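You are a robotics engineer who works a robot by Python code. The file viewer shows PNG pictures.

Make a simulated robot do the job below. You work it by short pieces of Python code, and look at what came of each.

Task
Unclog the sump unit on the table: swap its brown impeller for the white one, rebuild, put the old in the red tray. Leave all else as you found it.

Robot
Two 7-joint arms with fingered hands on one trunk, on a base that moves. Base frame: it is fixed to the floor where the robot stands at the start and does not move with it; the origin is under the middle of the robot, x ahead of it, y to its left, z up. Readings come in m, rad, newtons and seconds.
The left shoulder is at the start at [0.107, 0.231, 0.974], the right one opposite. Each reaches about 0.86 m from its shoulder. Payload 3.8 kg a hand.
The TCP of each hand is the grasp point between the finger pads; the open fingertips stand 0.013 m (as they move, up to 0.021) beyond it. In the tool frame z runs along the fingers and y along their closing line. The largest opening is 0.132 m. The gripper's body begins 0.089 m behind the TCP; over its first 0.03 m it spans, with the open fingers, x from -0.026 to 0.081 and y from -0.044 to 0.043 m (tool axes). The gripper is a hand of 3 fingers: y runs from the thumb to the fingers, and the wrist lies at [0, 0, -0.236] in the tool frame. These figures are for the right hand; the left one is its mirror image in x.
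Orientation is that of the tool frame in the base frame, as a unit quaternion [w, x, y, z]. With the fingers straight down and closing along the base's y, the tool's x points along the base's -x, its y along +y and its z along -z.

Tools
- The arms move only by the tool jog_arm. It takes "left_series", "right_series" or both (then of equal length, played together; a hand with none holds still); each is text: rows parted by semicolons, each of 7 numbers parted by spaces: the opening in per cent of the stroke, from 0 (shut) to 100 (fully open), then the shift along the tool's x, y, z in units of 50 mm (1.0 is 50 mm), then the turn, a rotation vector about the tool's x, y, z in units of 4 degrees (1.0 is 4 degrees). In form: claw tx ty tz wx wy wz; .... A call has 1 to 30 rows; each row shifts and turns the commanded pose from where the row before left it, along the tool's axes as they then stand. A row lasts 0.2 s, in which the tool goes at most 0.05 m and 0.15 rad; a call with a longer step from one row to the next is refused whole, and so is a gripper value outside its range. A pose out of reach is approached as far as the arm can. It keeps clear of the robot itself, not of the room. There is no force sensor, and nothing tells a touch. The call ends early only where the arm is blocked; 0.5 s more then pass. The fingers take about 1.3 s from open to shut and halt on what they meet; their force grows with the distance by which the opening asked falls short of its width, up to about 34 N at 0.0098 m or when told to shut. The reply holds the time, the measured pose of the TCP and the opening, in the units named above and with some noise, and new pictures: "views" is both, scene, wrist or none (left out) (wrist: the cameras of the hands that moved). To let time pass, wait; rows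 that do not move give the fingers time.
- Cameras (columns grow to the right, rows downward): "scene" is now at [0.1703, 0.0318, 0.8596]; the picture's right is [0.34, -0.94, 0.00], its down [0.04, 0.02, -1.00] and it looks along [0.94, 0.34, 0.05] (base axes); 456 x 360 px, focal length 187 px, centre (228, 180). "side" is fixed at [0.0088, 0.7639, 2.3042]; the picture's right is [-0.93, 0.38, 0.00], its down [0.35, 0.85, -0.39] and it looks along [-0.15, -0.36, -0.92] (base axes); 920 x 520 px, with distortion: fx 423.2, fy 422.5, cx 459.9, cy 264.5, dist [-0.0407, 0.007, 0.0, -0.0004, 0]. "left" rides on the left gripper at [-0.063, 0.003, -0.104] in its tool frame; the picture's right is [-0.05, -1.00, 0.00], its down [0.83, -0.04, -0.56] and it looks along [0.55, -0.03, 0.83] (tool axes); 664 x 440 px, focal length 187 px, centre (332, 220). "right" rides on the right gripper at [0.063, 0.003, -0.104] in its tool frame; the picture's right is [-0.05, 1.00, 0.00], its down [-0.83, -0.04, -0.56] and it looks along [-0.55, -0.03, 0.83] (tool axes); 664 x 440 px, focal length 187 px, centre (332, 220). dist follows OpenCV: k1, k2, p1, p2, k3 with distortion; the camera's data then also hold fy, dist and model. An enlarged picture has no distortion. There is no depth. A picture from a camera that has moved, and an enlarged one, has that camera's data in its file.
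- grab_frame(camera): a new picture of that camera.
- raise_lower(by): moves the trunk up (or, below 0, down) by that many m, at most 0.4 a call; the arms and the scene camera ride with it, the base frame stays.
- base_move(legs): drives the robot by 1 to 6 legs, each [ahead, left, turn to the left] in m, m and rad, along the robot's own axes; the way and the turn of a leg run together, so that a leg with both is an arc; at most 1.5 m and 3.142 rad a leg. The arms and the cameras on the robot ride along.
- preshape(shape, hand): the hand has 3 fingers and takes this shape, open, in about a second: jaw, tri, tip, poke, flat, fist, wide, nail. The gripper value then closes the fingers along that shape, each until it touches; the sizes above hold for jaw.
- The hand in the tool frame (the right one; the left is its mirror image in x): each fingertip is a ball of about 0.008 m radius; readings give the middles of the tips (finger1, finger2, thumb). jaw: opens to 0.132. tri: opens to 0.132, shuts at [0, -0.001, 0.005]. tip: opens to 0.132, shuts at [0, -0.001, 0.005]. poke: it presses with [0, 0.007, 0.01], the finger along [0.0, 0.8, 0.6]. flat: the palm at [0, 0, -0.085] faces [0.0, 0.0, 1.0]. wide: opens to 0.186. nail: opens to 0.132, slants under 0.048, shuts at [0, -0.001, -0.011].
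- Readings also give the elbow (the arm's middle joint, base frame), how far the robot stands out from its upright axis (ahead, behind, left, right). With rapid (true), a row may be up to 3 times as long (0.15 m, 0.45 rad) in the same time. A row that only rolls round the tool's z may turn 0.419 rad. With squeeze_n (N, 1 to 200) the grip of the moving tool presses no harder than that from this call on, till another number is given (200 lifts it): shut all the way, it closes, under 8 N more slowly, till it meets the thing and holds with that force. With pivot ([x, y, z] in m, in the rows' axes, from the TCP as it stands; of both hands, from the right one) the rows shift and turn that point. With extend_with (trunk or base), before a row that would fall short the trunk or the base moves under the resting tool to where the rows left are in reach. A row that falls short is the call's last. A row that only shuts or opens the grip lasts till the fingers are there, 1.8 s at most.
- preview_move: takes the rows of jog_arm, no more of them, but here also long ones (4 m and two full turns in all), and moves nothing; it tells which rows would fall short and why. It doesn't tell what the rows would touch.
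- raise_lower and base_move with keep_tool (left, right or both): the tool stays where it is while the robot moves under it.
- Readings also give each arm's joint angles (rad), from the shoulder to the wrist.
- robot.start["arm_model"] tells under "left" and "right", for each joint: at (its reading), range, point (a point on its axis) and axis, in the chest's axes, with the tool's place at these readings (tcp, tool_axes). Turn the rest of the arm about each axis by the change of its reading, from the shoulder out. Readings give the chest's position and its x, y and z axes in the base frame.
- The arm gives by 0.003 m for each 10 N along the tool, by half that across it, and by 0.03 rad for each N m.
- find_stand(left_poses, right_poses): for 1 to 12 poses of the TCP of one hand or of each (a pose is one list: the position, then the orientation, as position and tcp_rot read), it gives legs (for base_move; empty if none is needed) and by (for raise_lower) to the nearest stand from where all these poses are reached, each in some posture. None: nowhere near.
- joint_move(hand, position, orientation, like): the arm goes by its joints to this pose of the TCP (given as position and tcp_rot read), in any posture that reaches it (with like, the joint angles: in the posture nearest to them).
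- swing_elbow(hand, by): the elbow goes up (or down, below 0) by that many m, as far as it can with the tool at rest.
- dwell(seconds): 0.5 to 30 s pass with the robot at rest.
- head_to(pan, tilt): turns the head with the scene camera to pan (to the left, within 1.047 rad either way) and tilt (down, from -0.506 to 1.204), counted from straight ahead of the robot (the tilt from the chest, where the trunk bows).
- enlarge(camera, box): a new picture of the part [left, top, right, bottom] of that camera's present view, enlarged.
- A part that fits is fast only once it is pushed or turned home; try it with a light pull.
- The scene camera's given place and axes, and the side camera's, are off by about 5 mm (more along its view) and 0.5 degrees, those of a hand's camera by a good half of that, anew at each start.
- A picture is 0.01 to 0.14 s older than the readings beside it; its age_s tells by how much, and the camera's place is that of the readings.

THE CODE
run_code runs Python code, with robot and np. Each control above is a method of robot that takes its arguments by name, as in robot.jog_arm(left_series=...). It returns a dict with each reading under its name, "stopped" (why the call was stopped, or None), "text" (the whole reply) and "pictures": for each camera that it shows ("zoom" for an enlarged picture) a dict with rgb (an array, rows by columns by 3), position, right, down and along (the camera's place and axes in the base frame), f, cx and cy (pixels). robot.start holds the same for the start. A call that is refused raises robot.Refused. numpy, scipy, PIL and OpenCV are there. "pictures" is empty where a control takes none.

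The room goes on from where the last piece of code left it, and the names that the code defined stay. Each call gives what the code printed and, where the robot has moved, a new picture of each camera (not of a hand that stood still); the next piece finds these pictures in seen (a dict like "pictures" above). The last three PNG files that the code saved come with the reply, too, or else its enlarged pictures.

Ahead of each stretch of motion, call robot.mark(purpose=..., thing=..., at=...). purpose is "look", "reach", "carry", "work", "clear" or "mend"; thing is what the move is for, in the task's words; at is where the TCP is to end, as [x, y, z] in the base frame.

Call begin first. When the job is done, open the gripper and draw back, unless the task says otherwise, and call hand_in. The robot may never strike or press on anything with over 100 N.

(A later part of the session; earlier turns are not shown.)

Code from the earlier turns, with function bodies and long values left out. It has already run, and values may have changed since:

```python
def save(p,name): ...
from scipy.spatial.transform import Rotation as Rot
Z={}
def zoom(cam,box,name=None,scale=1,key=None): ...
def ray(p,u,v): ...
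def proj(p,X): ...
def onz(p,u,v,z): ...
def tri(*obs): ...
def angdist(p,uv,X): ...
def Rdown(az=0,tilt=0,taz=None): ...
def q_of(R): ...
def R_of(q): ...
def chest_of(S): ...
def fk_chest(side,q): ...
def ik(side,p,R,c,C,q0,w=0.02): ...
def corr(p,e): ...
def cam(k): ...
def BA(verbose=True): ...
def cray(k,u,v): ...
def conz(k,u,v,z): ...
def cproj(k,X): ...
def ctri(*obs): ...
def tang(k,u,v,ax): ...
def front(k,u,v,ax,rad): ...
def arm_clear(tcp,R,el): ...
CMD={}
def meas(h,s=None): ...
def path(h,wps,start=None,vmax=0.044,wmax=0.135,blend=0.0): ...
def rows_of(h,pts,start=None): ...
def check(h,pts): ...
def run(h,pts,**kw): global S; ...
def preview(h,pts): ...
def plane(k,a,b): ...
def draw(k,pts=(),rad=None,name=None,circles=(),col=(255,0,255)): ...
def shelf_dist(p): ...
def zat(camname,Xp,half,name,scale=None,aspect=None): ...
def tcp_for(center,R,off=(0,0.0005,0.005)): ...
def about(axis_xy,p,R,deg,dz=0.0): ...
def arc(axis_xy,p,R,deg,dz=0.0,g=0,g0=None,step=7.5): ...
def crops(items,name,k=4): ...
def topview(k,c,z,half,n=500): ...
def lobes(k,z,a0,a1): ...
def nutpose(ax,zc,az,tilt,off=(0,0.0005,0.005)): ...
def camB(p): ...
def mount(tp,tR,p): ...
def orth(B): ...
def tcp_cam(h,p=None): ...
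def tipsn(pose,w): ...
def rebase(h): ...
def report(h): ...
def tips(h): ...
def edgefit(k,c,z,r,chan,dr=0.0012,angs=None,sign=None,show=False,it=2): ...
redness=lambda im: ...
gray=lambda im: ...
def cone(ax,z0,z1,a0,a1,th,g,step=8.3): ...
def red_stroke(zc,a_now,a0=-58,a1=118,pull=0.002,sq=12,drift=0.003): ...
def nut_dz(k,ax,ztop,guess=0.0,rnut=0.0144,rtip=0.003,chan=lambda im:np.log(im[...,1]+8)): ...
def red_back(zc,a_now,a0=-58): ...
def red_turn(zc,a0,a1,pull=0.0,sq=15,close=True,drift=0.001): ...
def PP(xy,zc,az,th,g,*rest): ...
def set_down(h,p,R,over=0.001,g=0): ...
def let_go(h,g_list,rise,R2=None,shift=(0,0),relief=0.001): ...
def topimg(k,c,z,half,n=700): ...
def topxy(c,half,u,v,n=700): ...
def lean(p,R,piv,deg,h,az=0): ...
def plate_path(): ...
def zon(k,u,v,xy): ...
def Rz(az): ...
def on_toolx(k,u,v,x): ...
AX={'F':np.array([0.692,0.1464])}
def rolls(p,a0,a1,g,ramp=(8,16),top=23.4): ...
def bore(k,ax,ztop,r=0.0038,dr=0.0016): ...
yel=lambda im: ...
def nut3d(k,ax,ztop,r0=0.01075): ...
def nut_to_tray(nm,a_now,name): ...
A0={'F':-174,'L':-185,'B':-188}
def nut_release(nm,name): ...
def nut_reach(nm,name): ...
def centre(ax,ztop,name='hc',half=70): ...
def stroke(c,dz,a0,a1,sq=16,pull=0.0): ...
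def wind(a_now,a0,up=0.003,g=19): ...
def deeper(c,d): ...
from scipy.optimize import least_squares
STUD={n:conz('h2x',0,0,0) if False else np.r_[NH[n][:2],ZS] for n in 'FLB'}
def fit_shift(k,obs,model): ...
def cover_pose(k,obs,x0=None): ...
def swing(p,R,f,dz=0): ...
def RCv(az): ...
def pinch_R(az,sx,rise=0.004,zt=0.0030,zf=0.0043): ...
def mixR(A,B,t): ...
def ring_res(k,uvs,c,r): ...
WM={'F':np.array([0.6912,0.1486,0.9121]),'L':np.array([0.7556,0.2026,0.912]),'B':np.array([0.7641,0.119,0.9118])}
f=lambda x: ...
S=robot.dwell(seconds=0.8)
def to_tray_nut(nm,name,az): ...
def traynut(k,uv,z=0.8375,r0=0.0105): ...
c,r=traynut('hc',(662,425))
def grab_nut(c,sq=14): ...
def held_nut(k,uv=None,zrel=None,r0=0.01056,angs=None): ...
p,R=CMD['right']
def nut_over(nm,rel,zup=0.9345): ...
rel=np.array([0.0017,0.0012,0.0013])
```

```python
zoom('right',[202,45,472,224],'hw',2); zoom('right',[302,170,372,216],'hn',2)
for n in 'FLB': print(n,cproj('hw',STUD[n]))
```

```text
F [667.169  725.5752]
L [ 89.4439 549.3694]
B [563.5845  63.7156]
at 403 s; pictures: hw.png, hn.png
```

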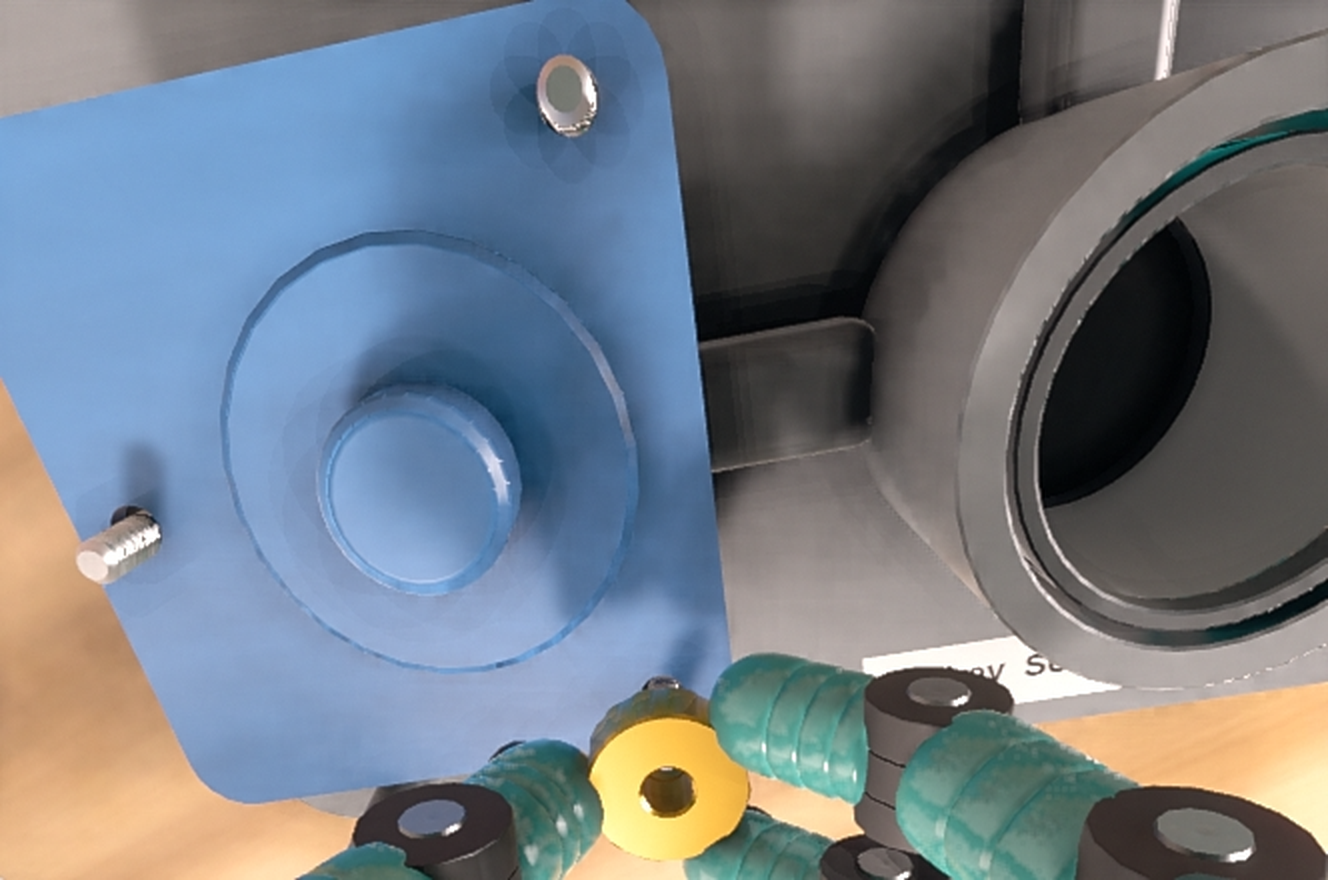

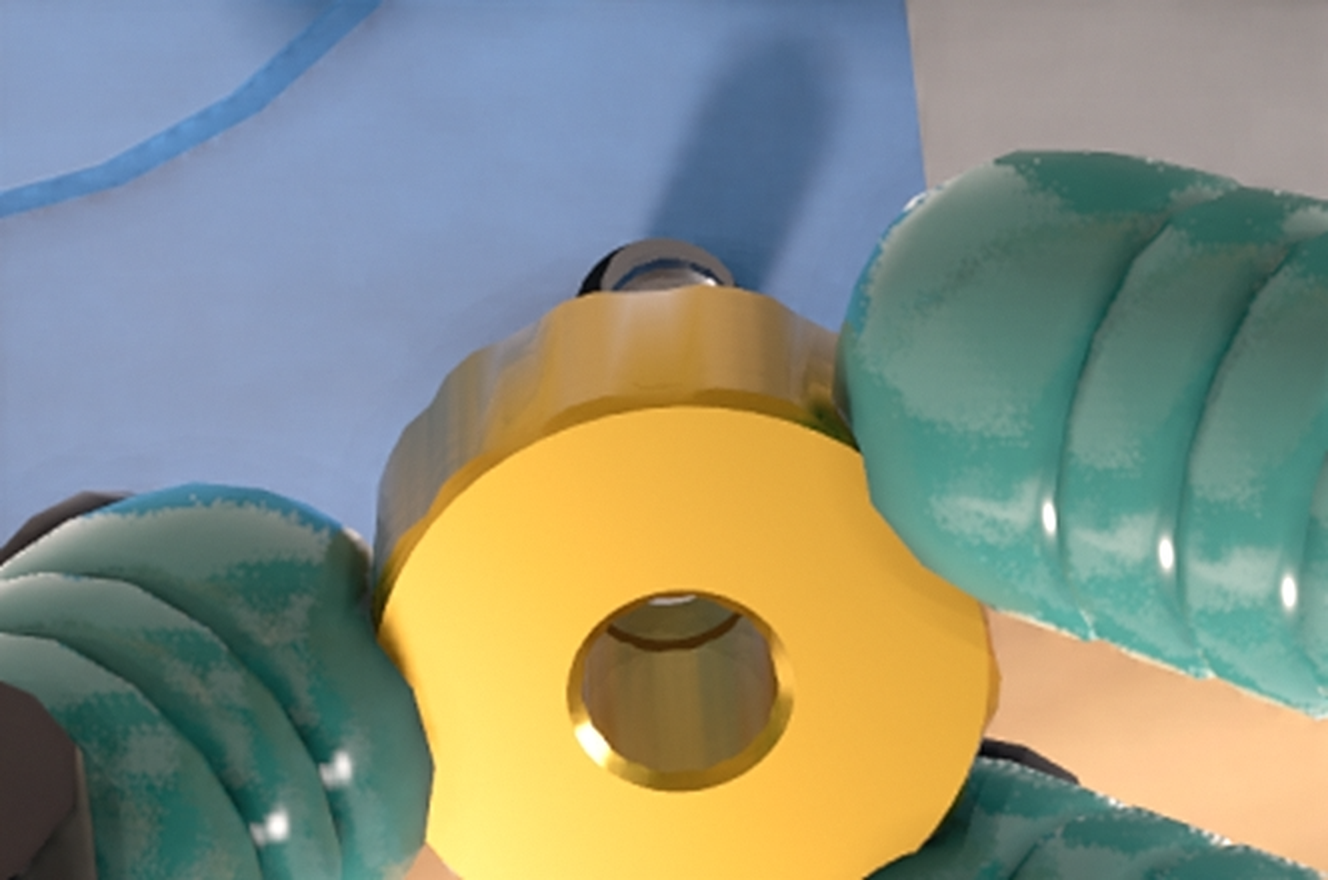

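```python
def stud_from(k,obs,nm,extra=None):
    P=np.array([WM[n] for n in obs]); U=np.array([obs[n] for n in obs],float); c0=WM[nm]
    def f(x):
        Rr=Rot.from_euler('z',x[3]).as_matrix()
        r=(cproj(k,(P-c0)@Rr.T+c0+x[:3])-U).ravel()
        return np.r_[r,x[3]/0.004]
    r=least_squares(f,np.zeros(4),x_scale=[1e-3]*3+[1e-2]); print('shift',np.round(r.x*1000,2),np.round(r.fun,1)); return c0+r.x[:3]
sF=stud_from('hw',{'L':(92,566),'B':(564,88)},'F'); print(sF)
p,R=tcp_cam('right',Z['hw']); p2,R2=tcp_cam('right',Z['hn']); print(p,p2)
print('stud rel tool',np.round(R.T@(sF-p)*1000,2))
e=conz('hn',666,260,sF[2]-0.0148); o=cam('hn')['position']; d=e-o; d[2]=0; d/=np.linalg.norm(d); print('foot',e+0.003*d,np.round(R2.T@(e+0.003*d+[0,0,0.0148]-p2)*1000,2))
for zr in (0.0005,0.0013,0.002):
    n_=conz('hn',681,690,p2[2]-zr); b=conz('hn',672,604,p2[2]-zr-0.014)-0.0033*d
    print(zr,'nut top',np.round(R2.T@(n_-p2)*1000,2),'bottom',np.round(R2.T@(b-p2)*1000,2),'stud-bottom',np.round((sF-b)*1000,2))
print('bore dia',np.linalg.norm(conz('hn',584,688,p2[2]-0.0018)-conz('hn',778,688,p2[2]-0.0018)))
```

```text
shift [-1.43 -1.21  0.16  1.8 ] [-0.1 -0.1  0.1  0.1  0.5]
[0.6898 0.1474 0.9123]
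[0.6919 0.148  0.9351] [0.6919 0.148  0.9351]
stud rel tool [-1.66  1.47 22.81]
foot [0.6906 0.1469 0.8975] [-0.64  1.52 22.82]
0.0005 nut top [2.56 1.07 0.51] bottom [ 1.57  0.9  14.51] stud-bottom [-3.09  1.   -8.32]
0.0013 nut top [2.1  1.08 1.31] bottom [ 1.13  0.9  15.3 ] stud-bottom [-2.71  0.8  -7.52]
0.002 nut top [1.69 1.09 2.01] bottom [ 0.75  0.91 16.  ] stud-bottom [-2.37  0.63 -6.82]
bore dia 0.0066727562983762995
at 403 s; pictures: none, as the robot has not moved
```

```python
CMD['right']=(p,R)
run('right',[(p+[-0.0020,0.0006,-0.003],R,0),(p+[-0.0020,0.0006,-0.0062],R,0)])
zat('scene',np.r_[AX['F'],0.915],28,'sc'); zoom('right',[202,45,472,224],'hw',2); zoom('right',[302,170,372,216],'hn',2)
```

```text
right t 403.2 tcp [0.6892 0.1479 0.9281] tcp-cmd mm [-0.7 -0.6 -0.8] rot deg [ 0.24 -0.05 -0.03] w 0.0144 stopped None
   tips [[0.0118, 0.0134, 0.0054], [-0.0122, 0.0103, 0.0049], [-0.0003, -0.0162, 0.0041]] elbow [0.6177, -0.1408, 1.1281] clear 0.063 q [1.936, 0.658, -1.171, 1.66, 1.618, -1.686, -2.787] chest [0.2505, 0.1406, 1.1034]
at 403 s; pictures: scene, right, side, sc.png, hw.png, hn.png
```

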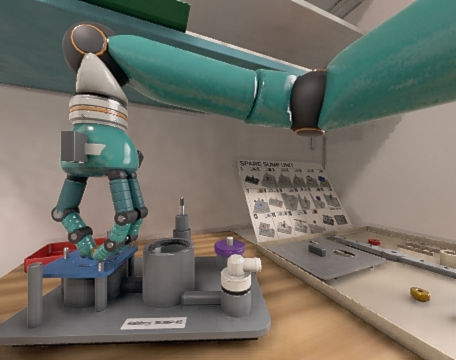

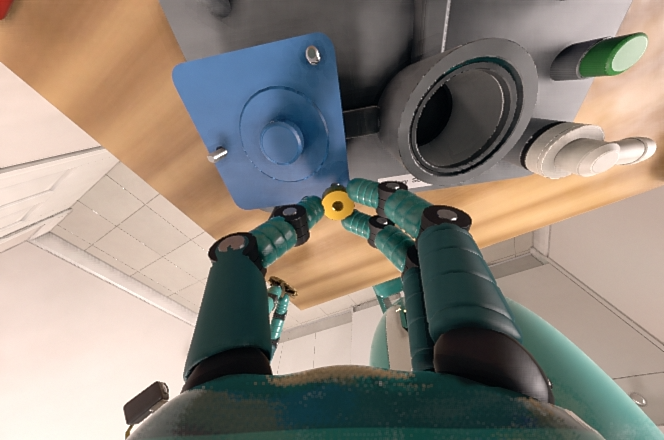

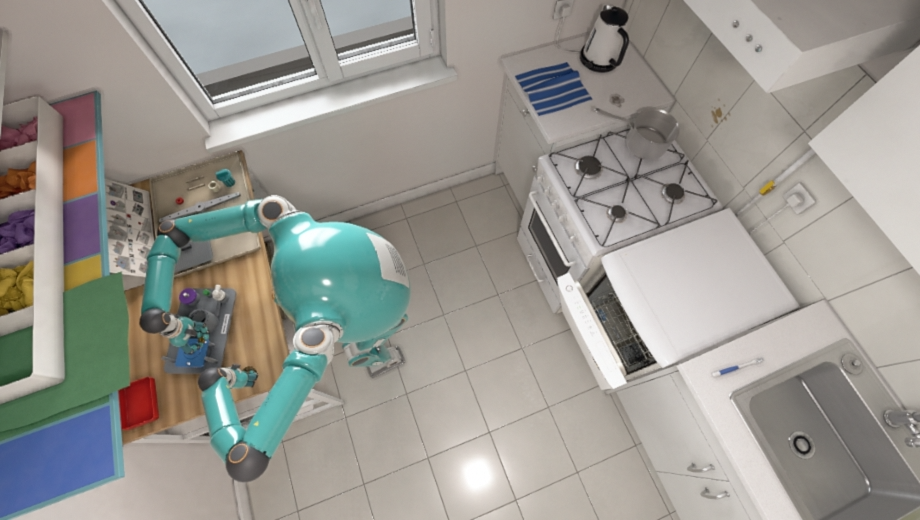

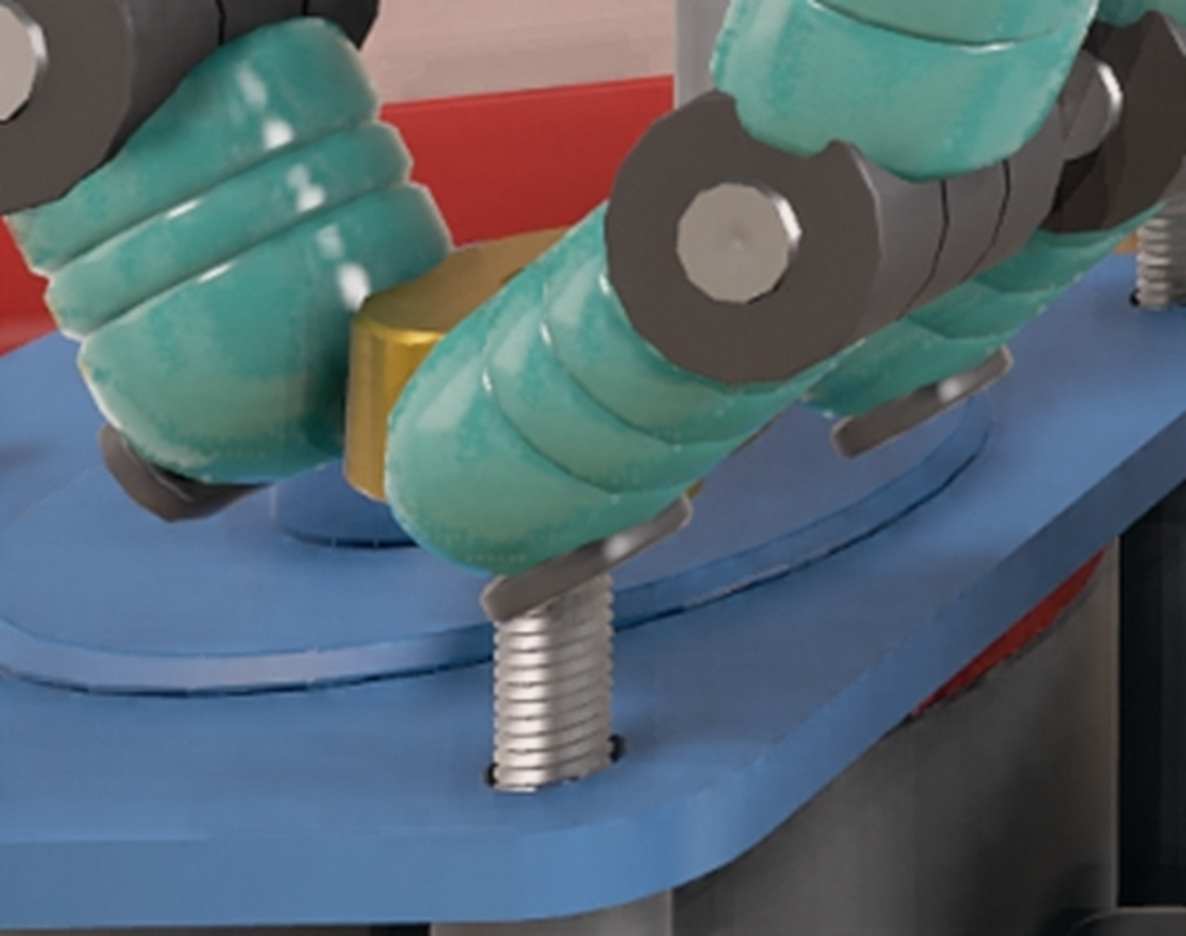

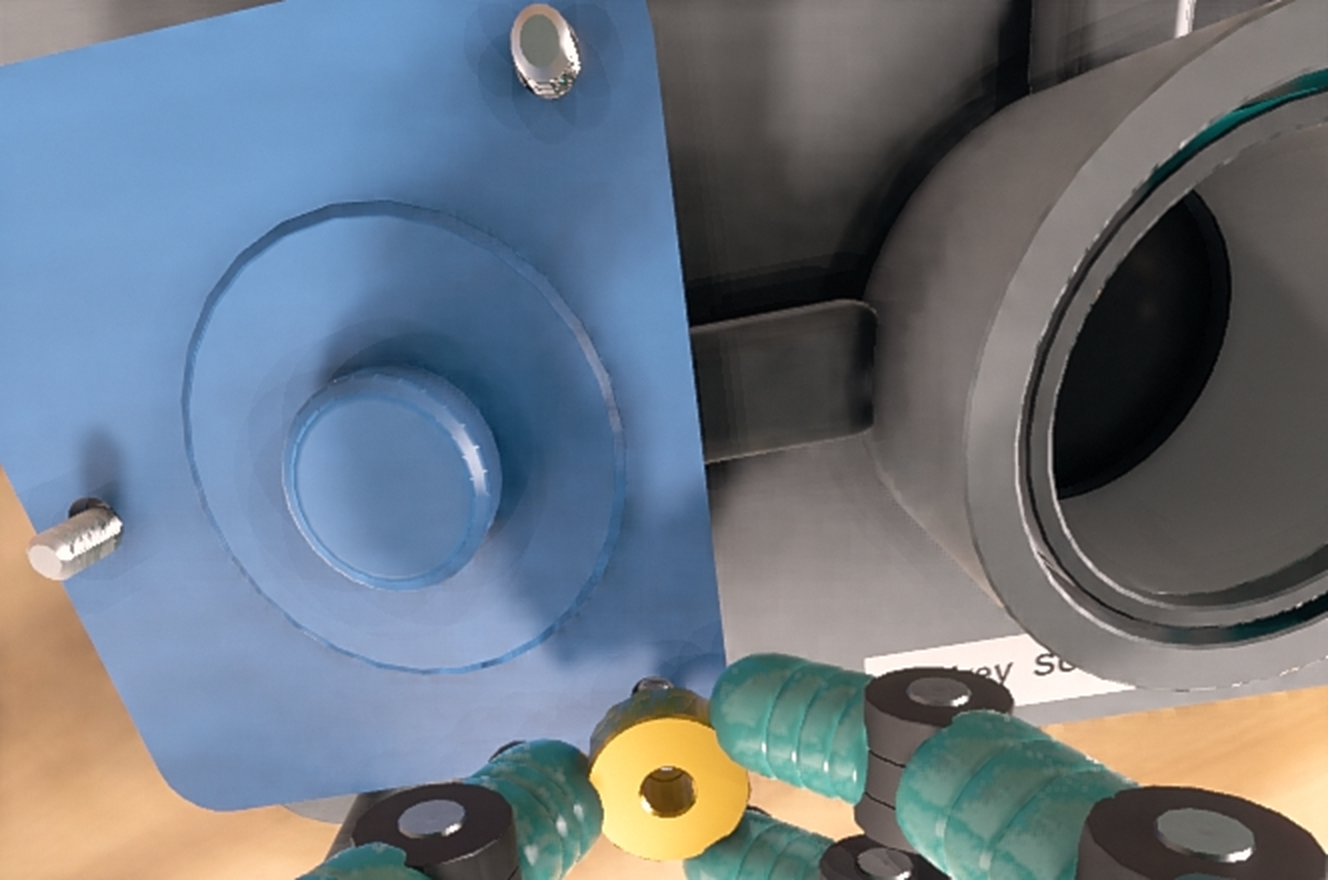

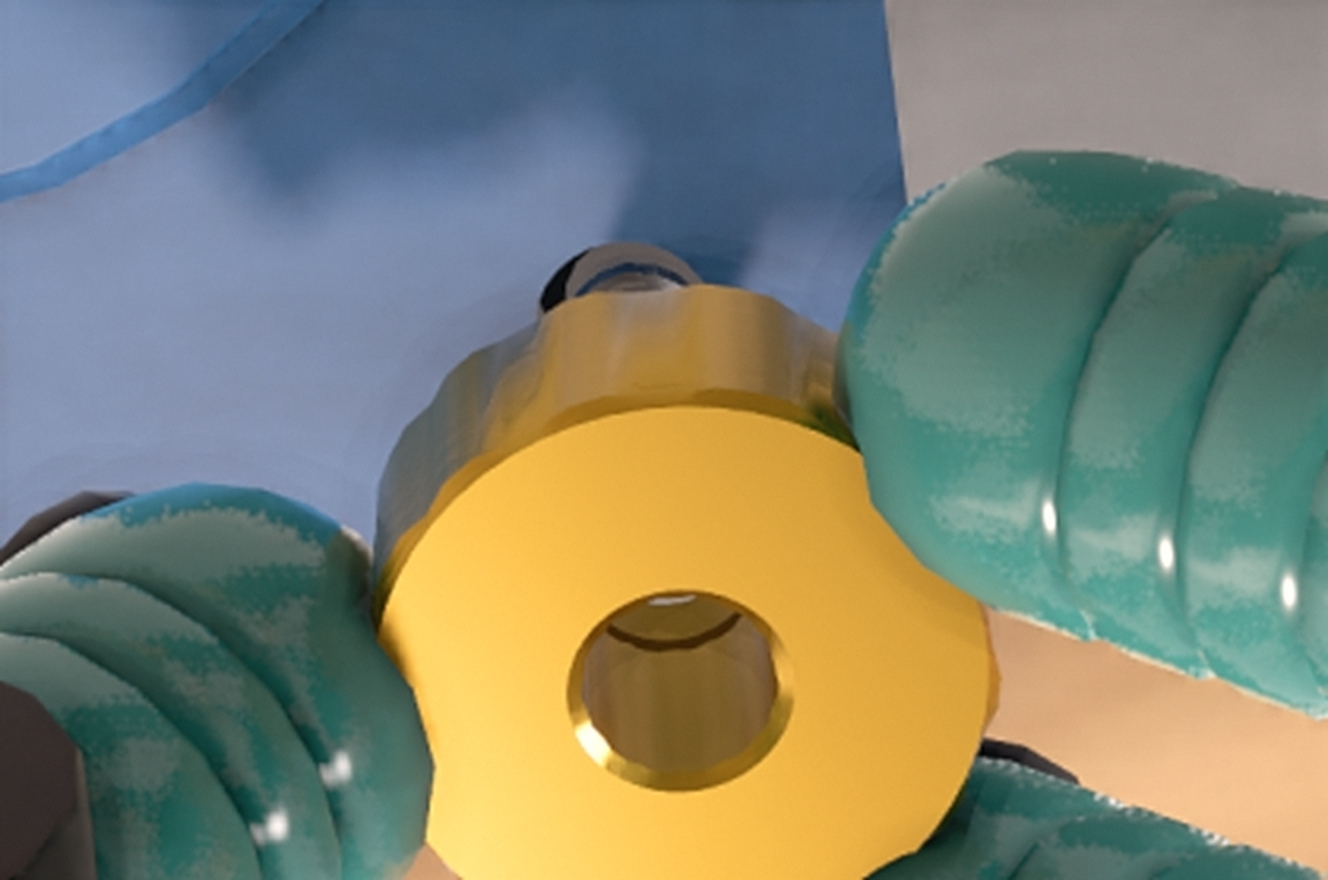

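```python
sF=stud_from('hw',{'L':(43.5,561),'B':(540.5,40)},'F')
p,R=tcp_cam('right',Z['hw']); print('stud rel tool',np.round(R.T@(sF-p)*1000,2))
e=conz('hn',633,264,sF[2]-0.0148); o=cam('hn')['position']; d=e-o; d[2]=0; d/=np.linalg.norm(d); print('foot',np.round(R.T@(e+0.003*d+[0,0,0.0148]-p)*1000,2))
print('nut bottom ~ (1.4,0.9,15.3)')
```

```text
shift [-0.85 -1.21  0.87  1.39] [-0.1 -0.1  0.1  0.1  0.3]
stud rel tool [ 1.25 -0.04 15.1 ]
foot [ 2.53 -0.05 15.1 ]
nut bottom ~ (1.4,0.9,15.3)
at 403 s; pictures: none, as the robot has not moved
```

```python
CMD['right']=(p,R); dd=np.array([0.0002,0.0006,0])
run('right',[(p+dd,R,0),(p+dd+[0,0,-0.0015],R,0),(p+dd+[0,0,-0.0035],R,0),(p+dd+[0,0,-0.0055],R,0)])
zat('scene',np.r_[AX['F'],0.915],28,'sc'); zoom('right',[302,170,372,216],'hn',2)
```

```text
right t 404.3 tcp [0.6904 0.1494 0.9251] tcp-cmd mm [1.  0.9 2.5] rot deg [-0.13 -0.03 -0.06] w 0.0144 stopped None
   tips [[0.0118, 0.0134, 0.0054], [-0.0122, 0.0103, 0.0049], [-0.0003, -0.0162, 0.0041]] elbow [0.6203, -0.1396, 1.1248] clear 0.066 q [1.93, 0.653, -1.176, 1.658, 1.609, -1.681, -2.789] chest [0.2505, 0.1406, 1.1035]
at 404 s; pictures: scene, right, side, sc.png, hn.png
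```

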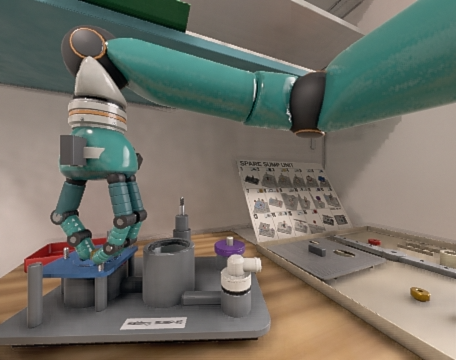

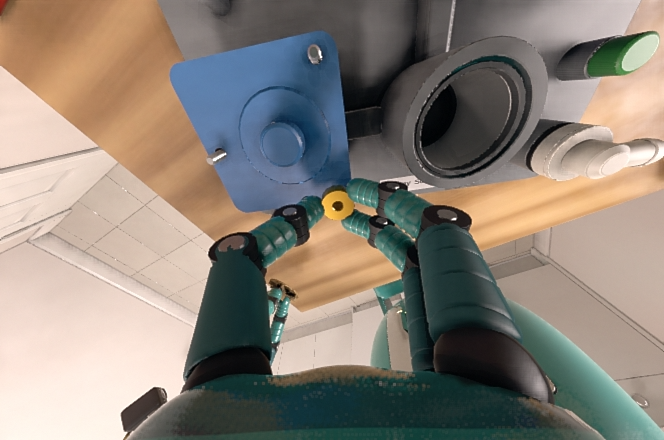

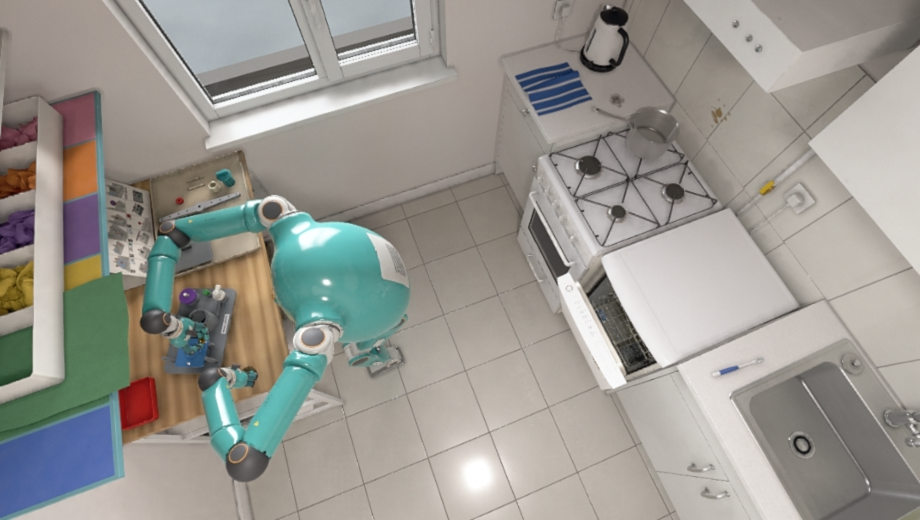

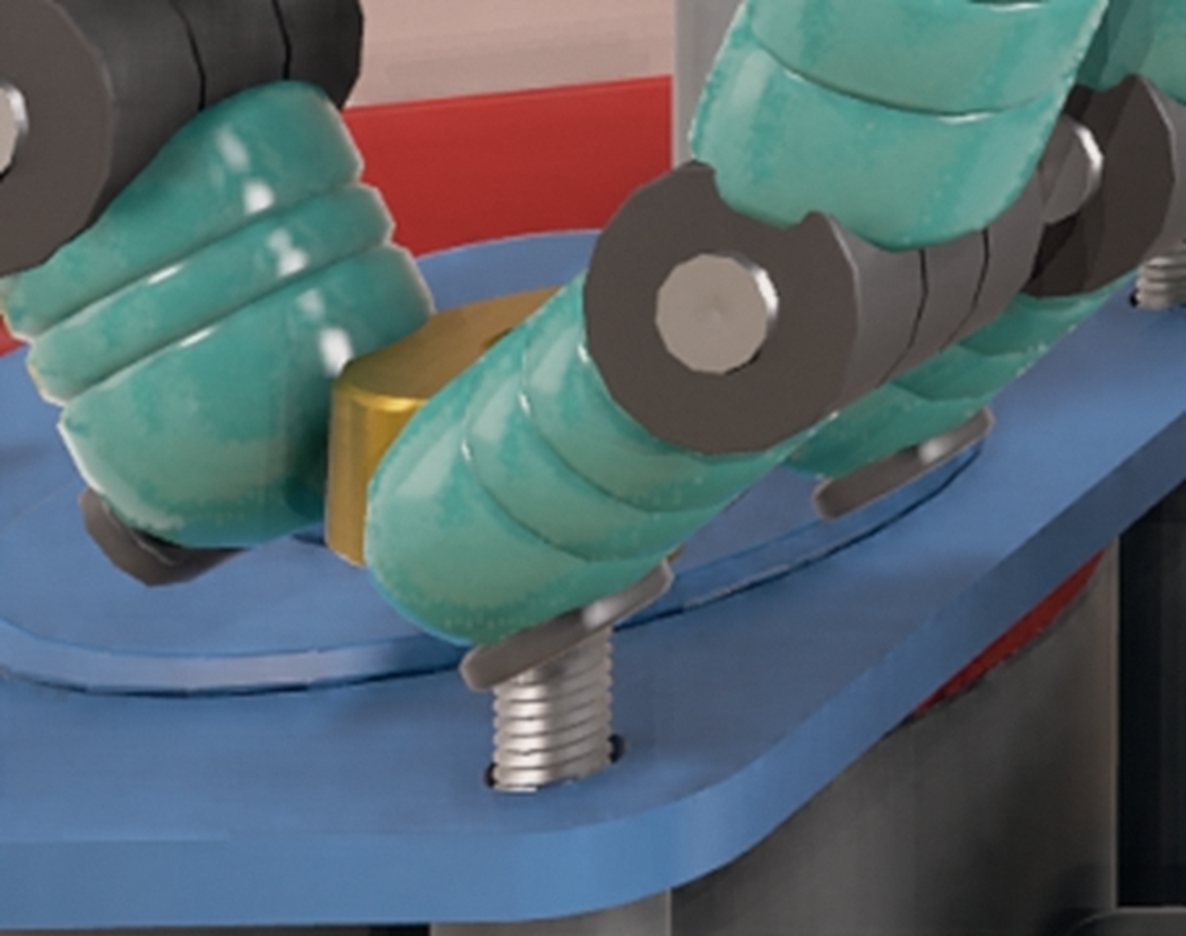

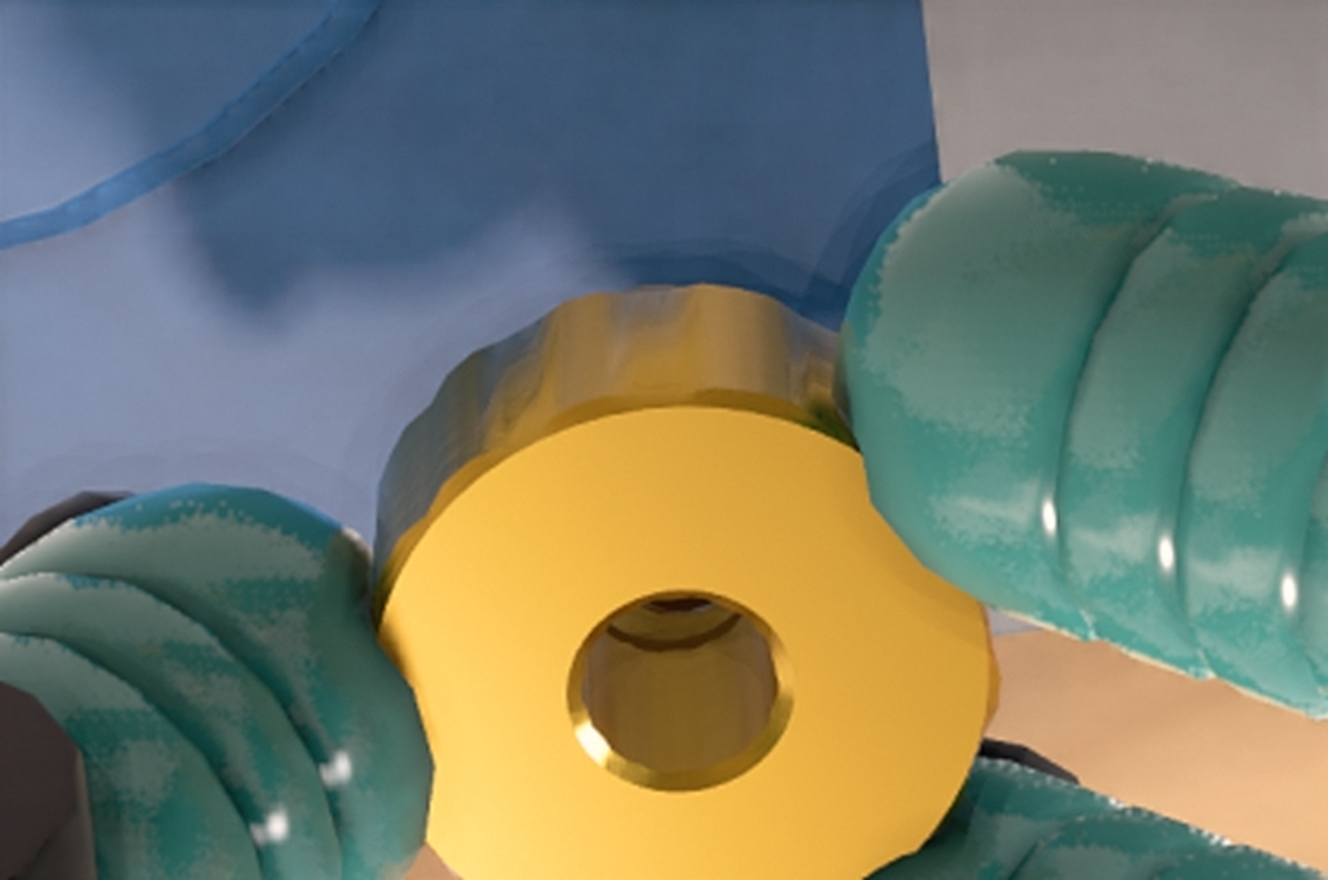

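```python
zoom('right',[202,35,472,214],'hw',2); zoom('right',[326,196,350,212],'hb',1.4)
print(tcp_cam('right'))
```

```text
(array([0.6904, 0.1494, 0.9251]), array([[ 0.8802, -0.4746,  0.0042],
       [-0.4746, -0.8802, -0.0006],
       [ 0.0039, -0.0015, -1.    ]]))
at 404 s; pictures: hw.png, hb.png
```

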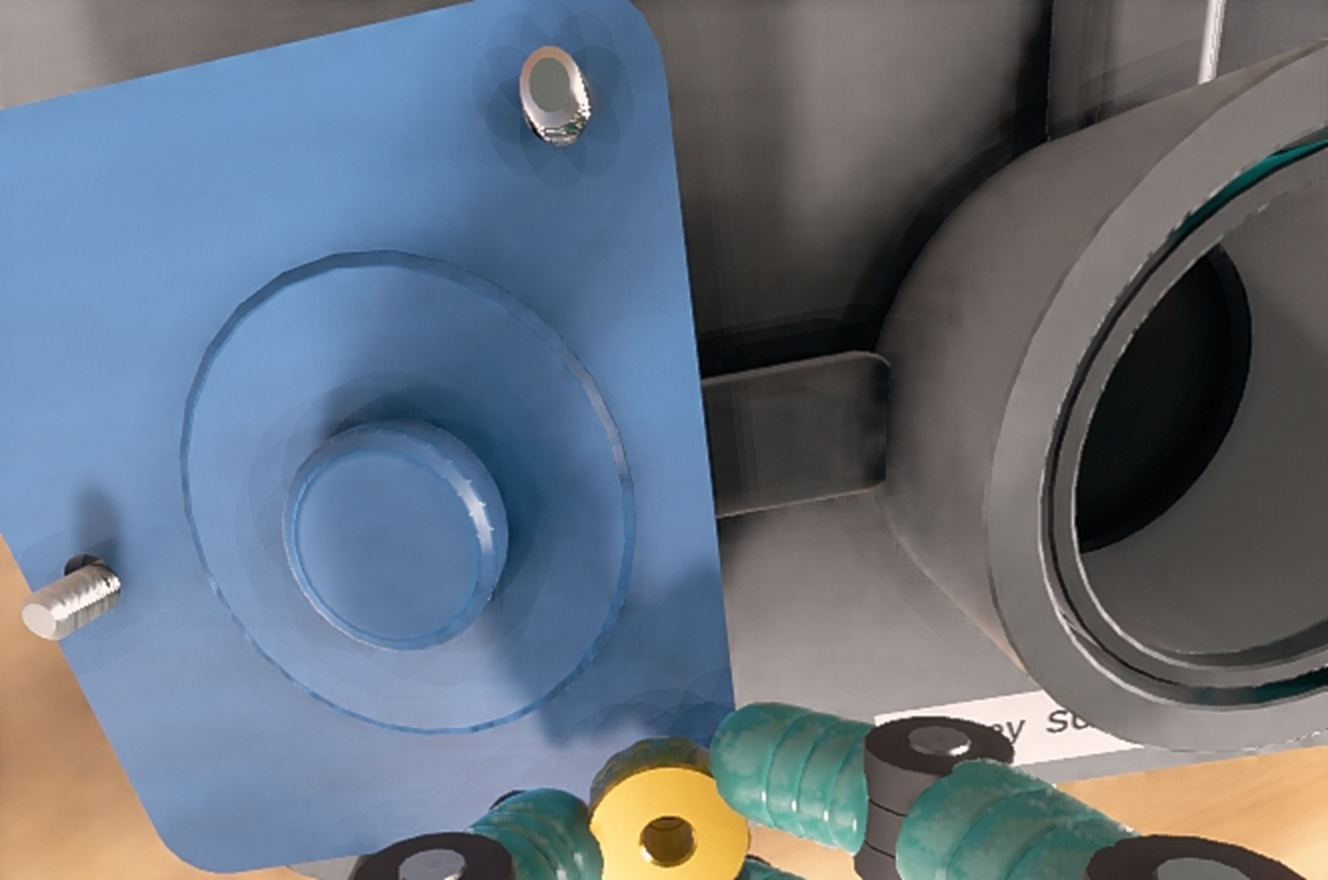

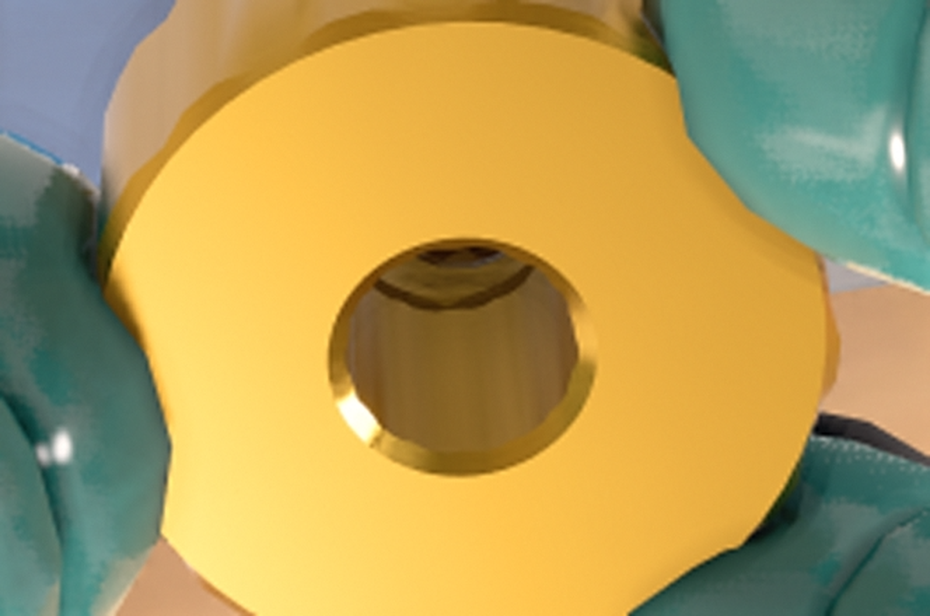

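```python
sF=stud_from('hw',{'L':(39,621),'B':(549,84)},'F')
p,R=tcp_cam('right',Z['hw']); print('stud rel tool',np.round(R.T@(sF-p)*1000,2)); print(S['right_position'],CMD['right'][0])
```

```text
shift [-0.42 -0.84  1.42  3.32] [-0.2 -0.2  0.1  0.1  0.8]
stud rel tool [ 1.11  1.3  11.54]
[0.6905, 0.1491, 0.9238] [0.6894 0.1485 0.9226]
at 404 s; pictures: none, as the robot has not moved
```

```python
p,R=CMD['right']; dd=R@np.array([-0.0002,0.0004,0])
run('right',[(p+dd,R,0),(p+dd+[0,0,-0.0015],R,0),(p+dd+[0,0,-0.003],R,0)])
zat('scene',np.r_[AX['F'],0.915],28,'sc'); zoom('right',[202,25,472,204],'hw',2); zoom('right',[302,180,372,226],'hn',2)
```

```text
right t 405.3 tcp [0.6888 0.1497 0.9207] tcp-cmd mm [-0.2  1.5  1.2] rot deg [-0.15  0.05 -0.01] w 0.014 stopped None
   tips [[0.0118, 0.0134, 0.0054], [-0.0122, 0.0103, 0.0049], [-0.0003, -0.0162, 0.0041]] elbow [0.6175, -0.1411, 1.1255] clear 0.070 q [1.923, 0.653, -1.178, 1.662, 1.604, -1.677, -2.787] chest [0.2505, 0.1407, 1.1035]
at 405 s; pictures: scene, right, side, sc.png, hw.png, hn.png
```

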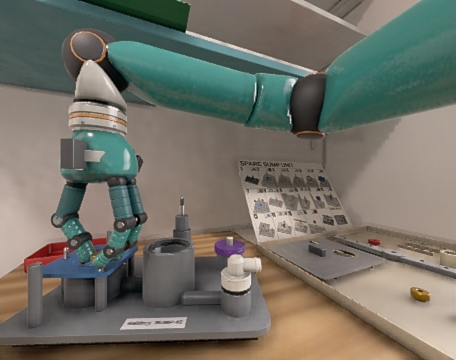

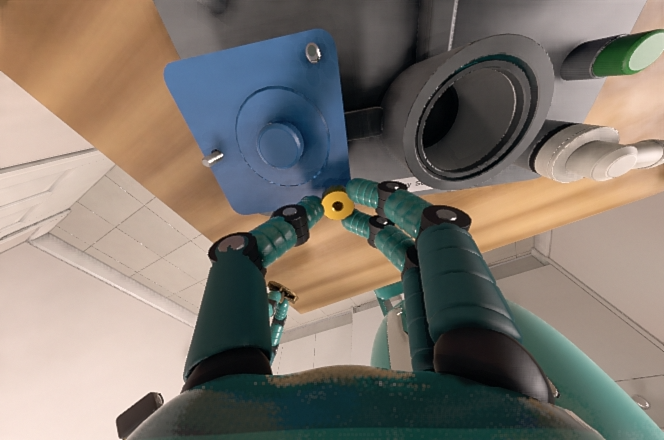

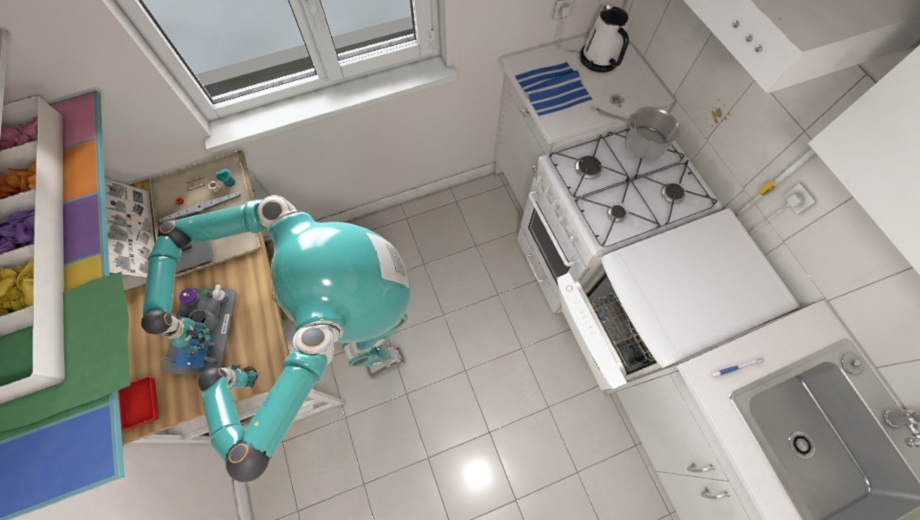

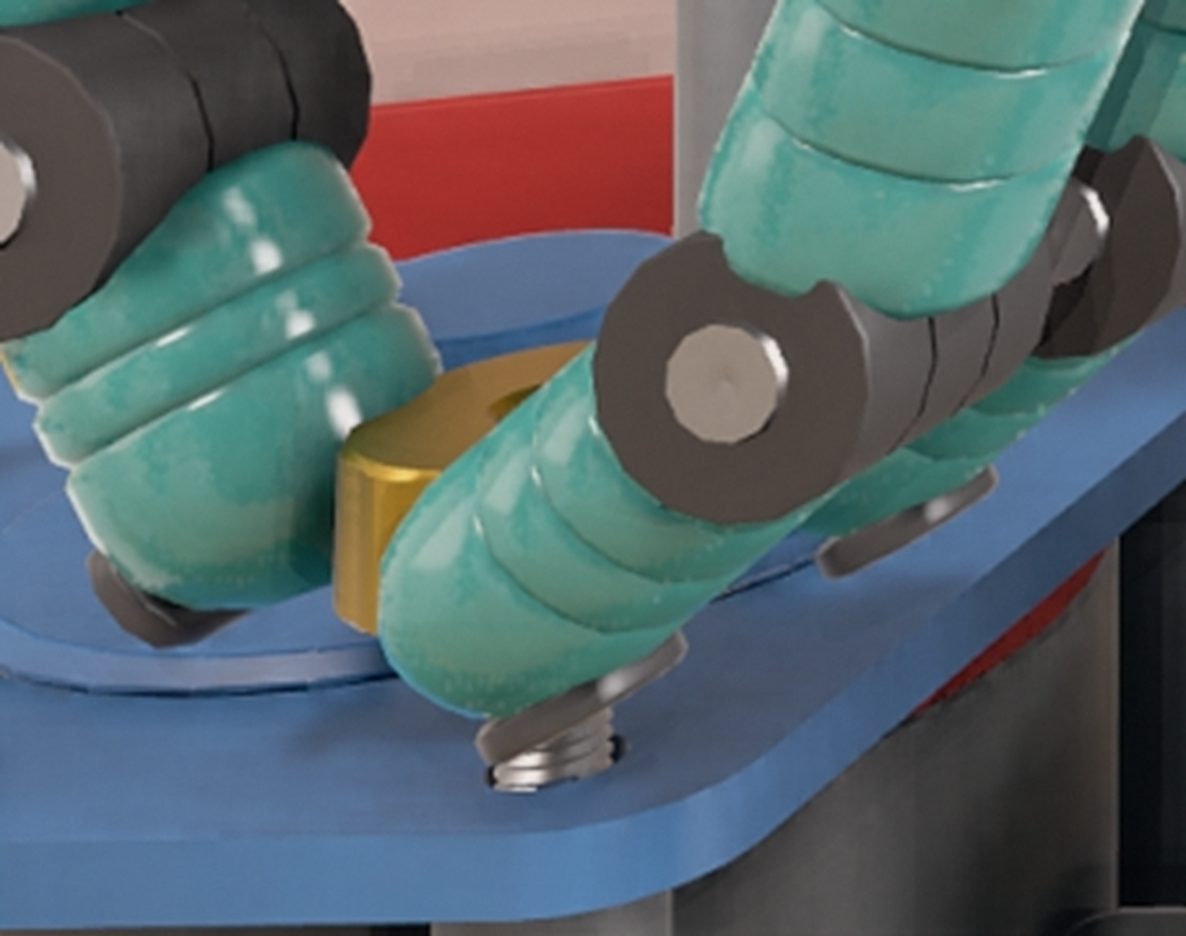

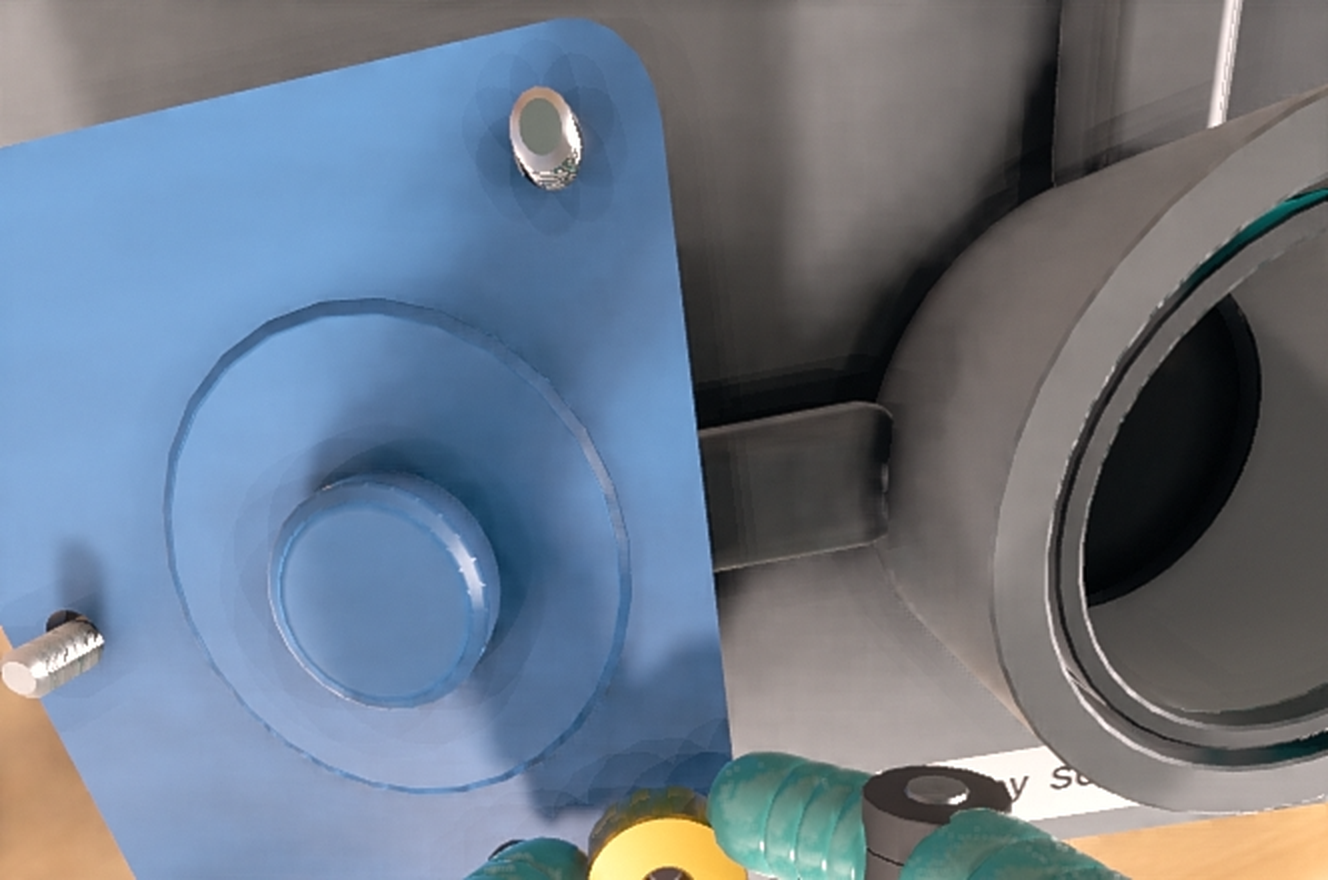

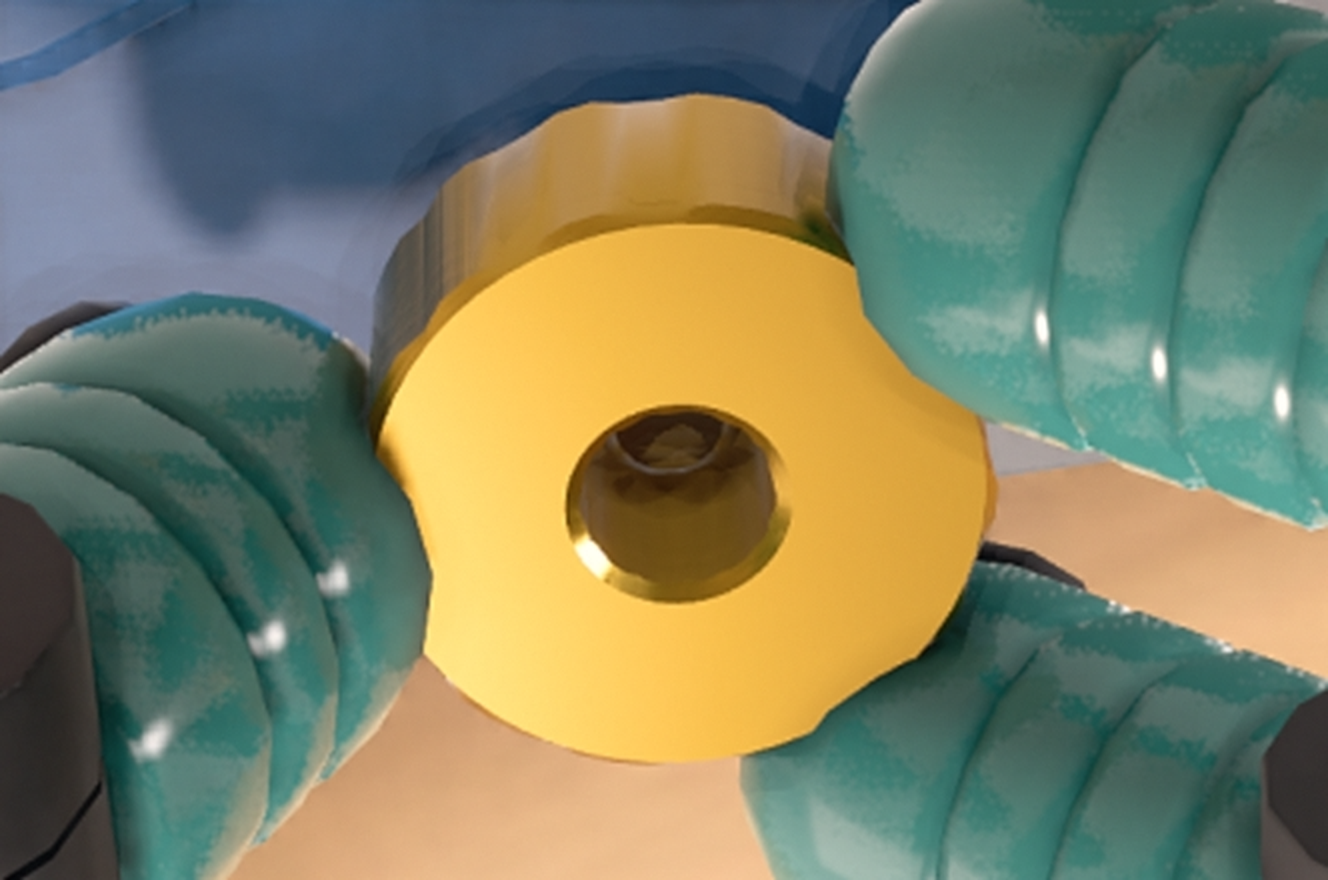

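```python
sF=stud_from('hw',{'L':(17,678),'B':(540,126)},'F')
pm,Rm=tcp_cam('right',Z['hw']); srel=Rm.T@(sF-pm); print('stud rel tool',np.round(srel*1000,2))
p,R=CMD['right']
run('right',[(p+[0,0,-0.002],R,0),(p+[0,0,-0.004],R,0),(p+[0,0,-0.0058],R,0)])
zat('scene',np.r_[AX['F'],0.912],28,'sc'); zoom('right',[302,180,372,226],'hn',2)
try:
    r=robot.preview_move(right_series='0 0 0 0 0 0 2; 0 0 0 0 0 0 4; 0 0 0 0 0 0 5.8; 0 0 0 0 0 0 5.8',pivot=[0.0016,0.001,0]); print(r['text'])
except Exception as e: print('ERR',e)
print(rows_of('right',rolls(CMD['right'][0],152,100,0),start=(CMD['right'][0],Rz(152))))
```

```text
shift [-1.67  0.08  0.65  2.04] [-0.1 -0.1  0.1  0.1  0.5]
stud rel tool [1.12 0.6  7.97]
right t 406.4 tcp [0.6895 0.1488 0.9153] tcp-cmd mm [0.4 0.6 1.6] rot deg [-0.11 -0.06 -0.12] w 0.0132 stopped None
   tips [[0.0125, 0.0124, 0.0049], [-0.0122, 0.0103, 0.0049], [-0.0003, -0.0172, 0.004]] elbow [0.6194, -0.1409, 1.1198] clear 0.075 q [1.915, 0.651, -1.182, 1.665, 1.595, -1.67, -2.786] chest [0.2504, 0.1406, 1.1035]
every row is in reach
right fingertips at the last pose, as now bent (base frame): [[0.677, 0.138, 0.909], [0.684, 0.161, 0.909], [0.709, 0.145, 0.911]]
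['0.00 0.00000 0.00000 0.00000 0.00000 0.00000 2.60000', '0.00 0.00000 0.00000 0.00000 0.00000 0.00000 2.60000', '0.00 0.00000 0.00000 0.00000 0.00000 0.00000 2.60000', '0.00 0.00000 0.00000 0.00000 0.00000 0.00000 2.60000', '0.00 0.00000 0.00000 0.00000 0.00000 0.00000 2.60000']
at 406 s; pictures: scene, right, side, sc.png, hn.png
```

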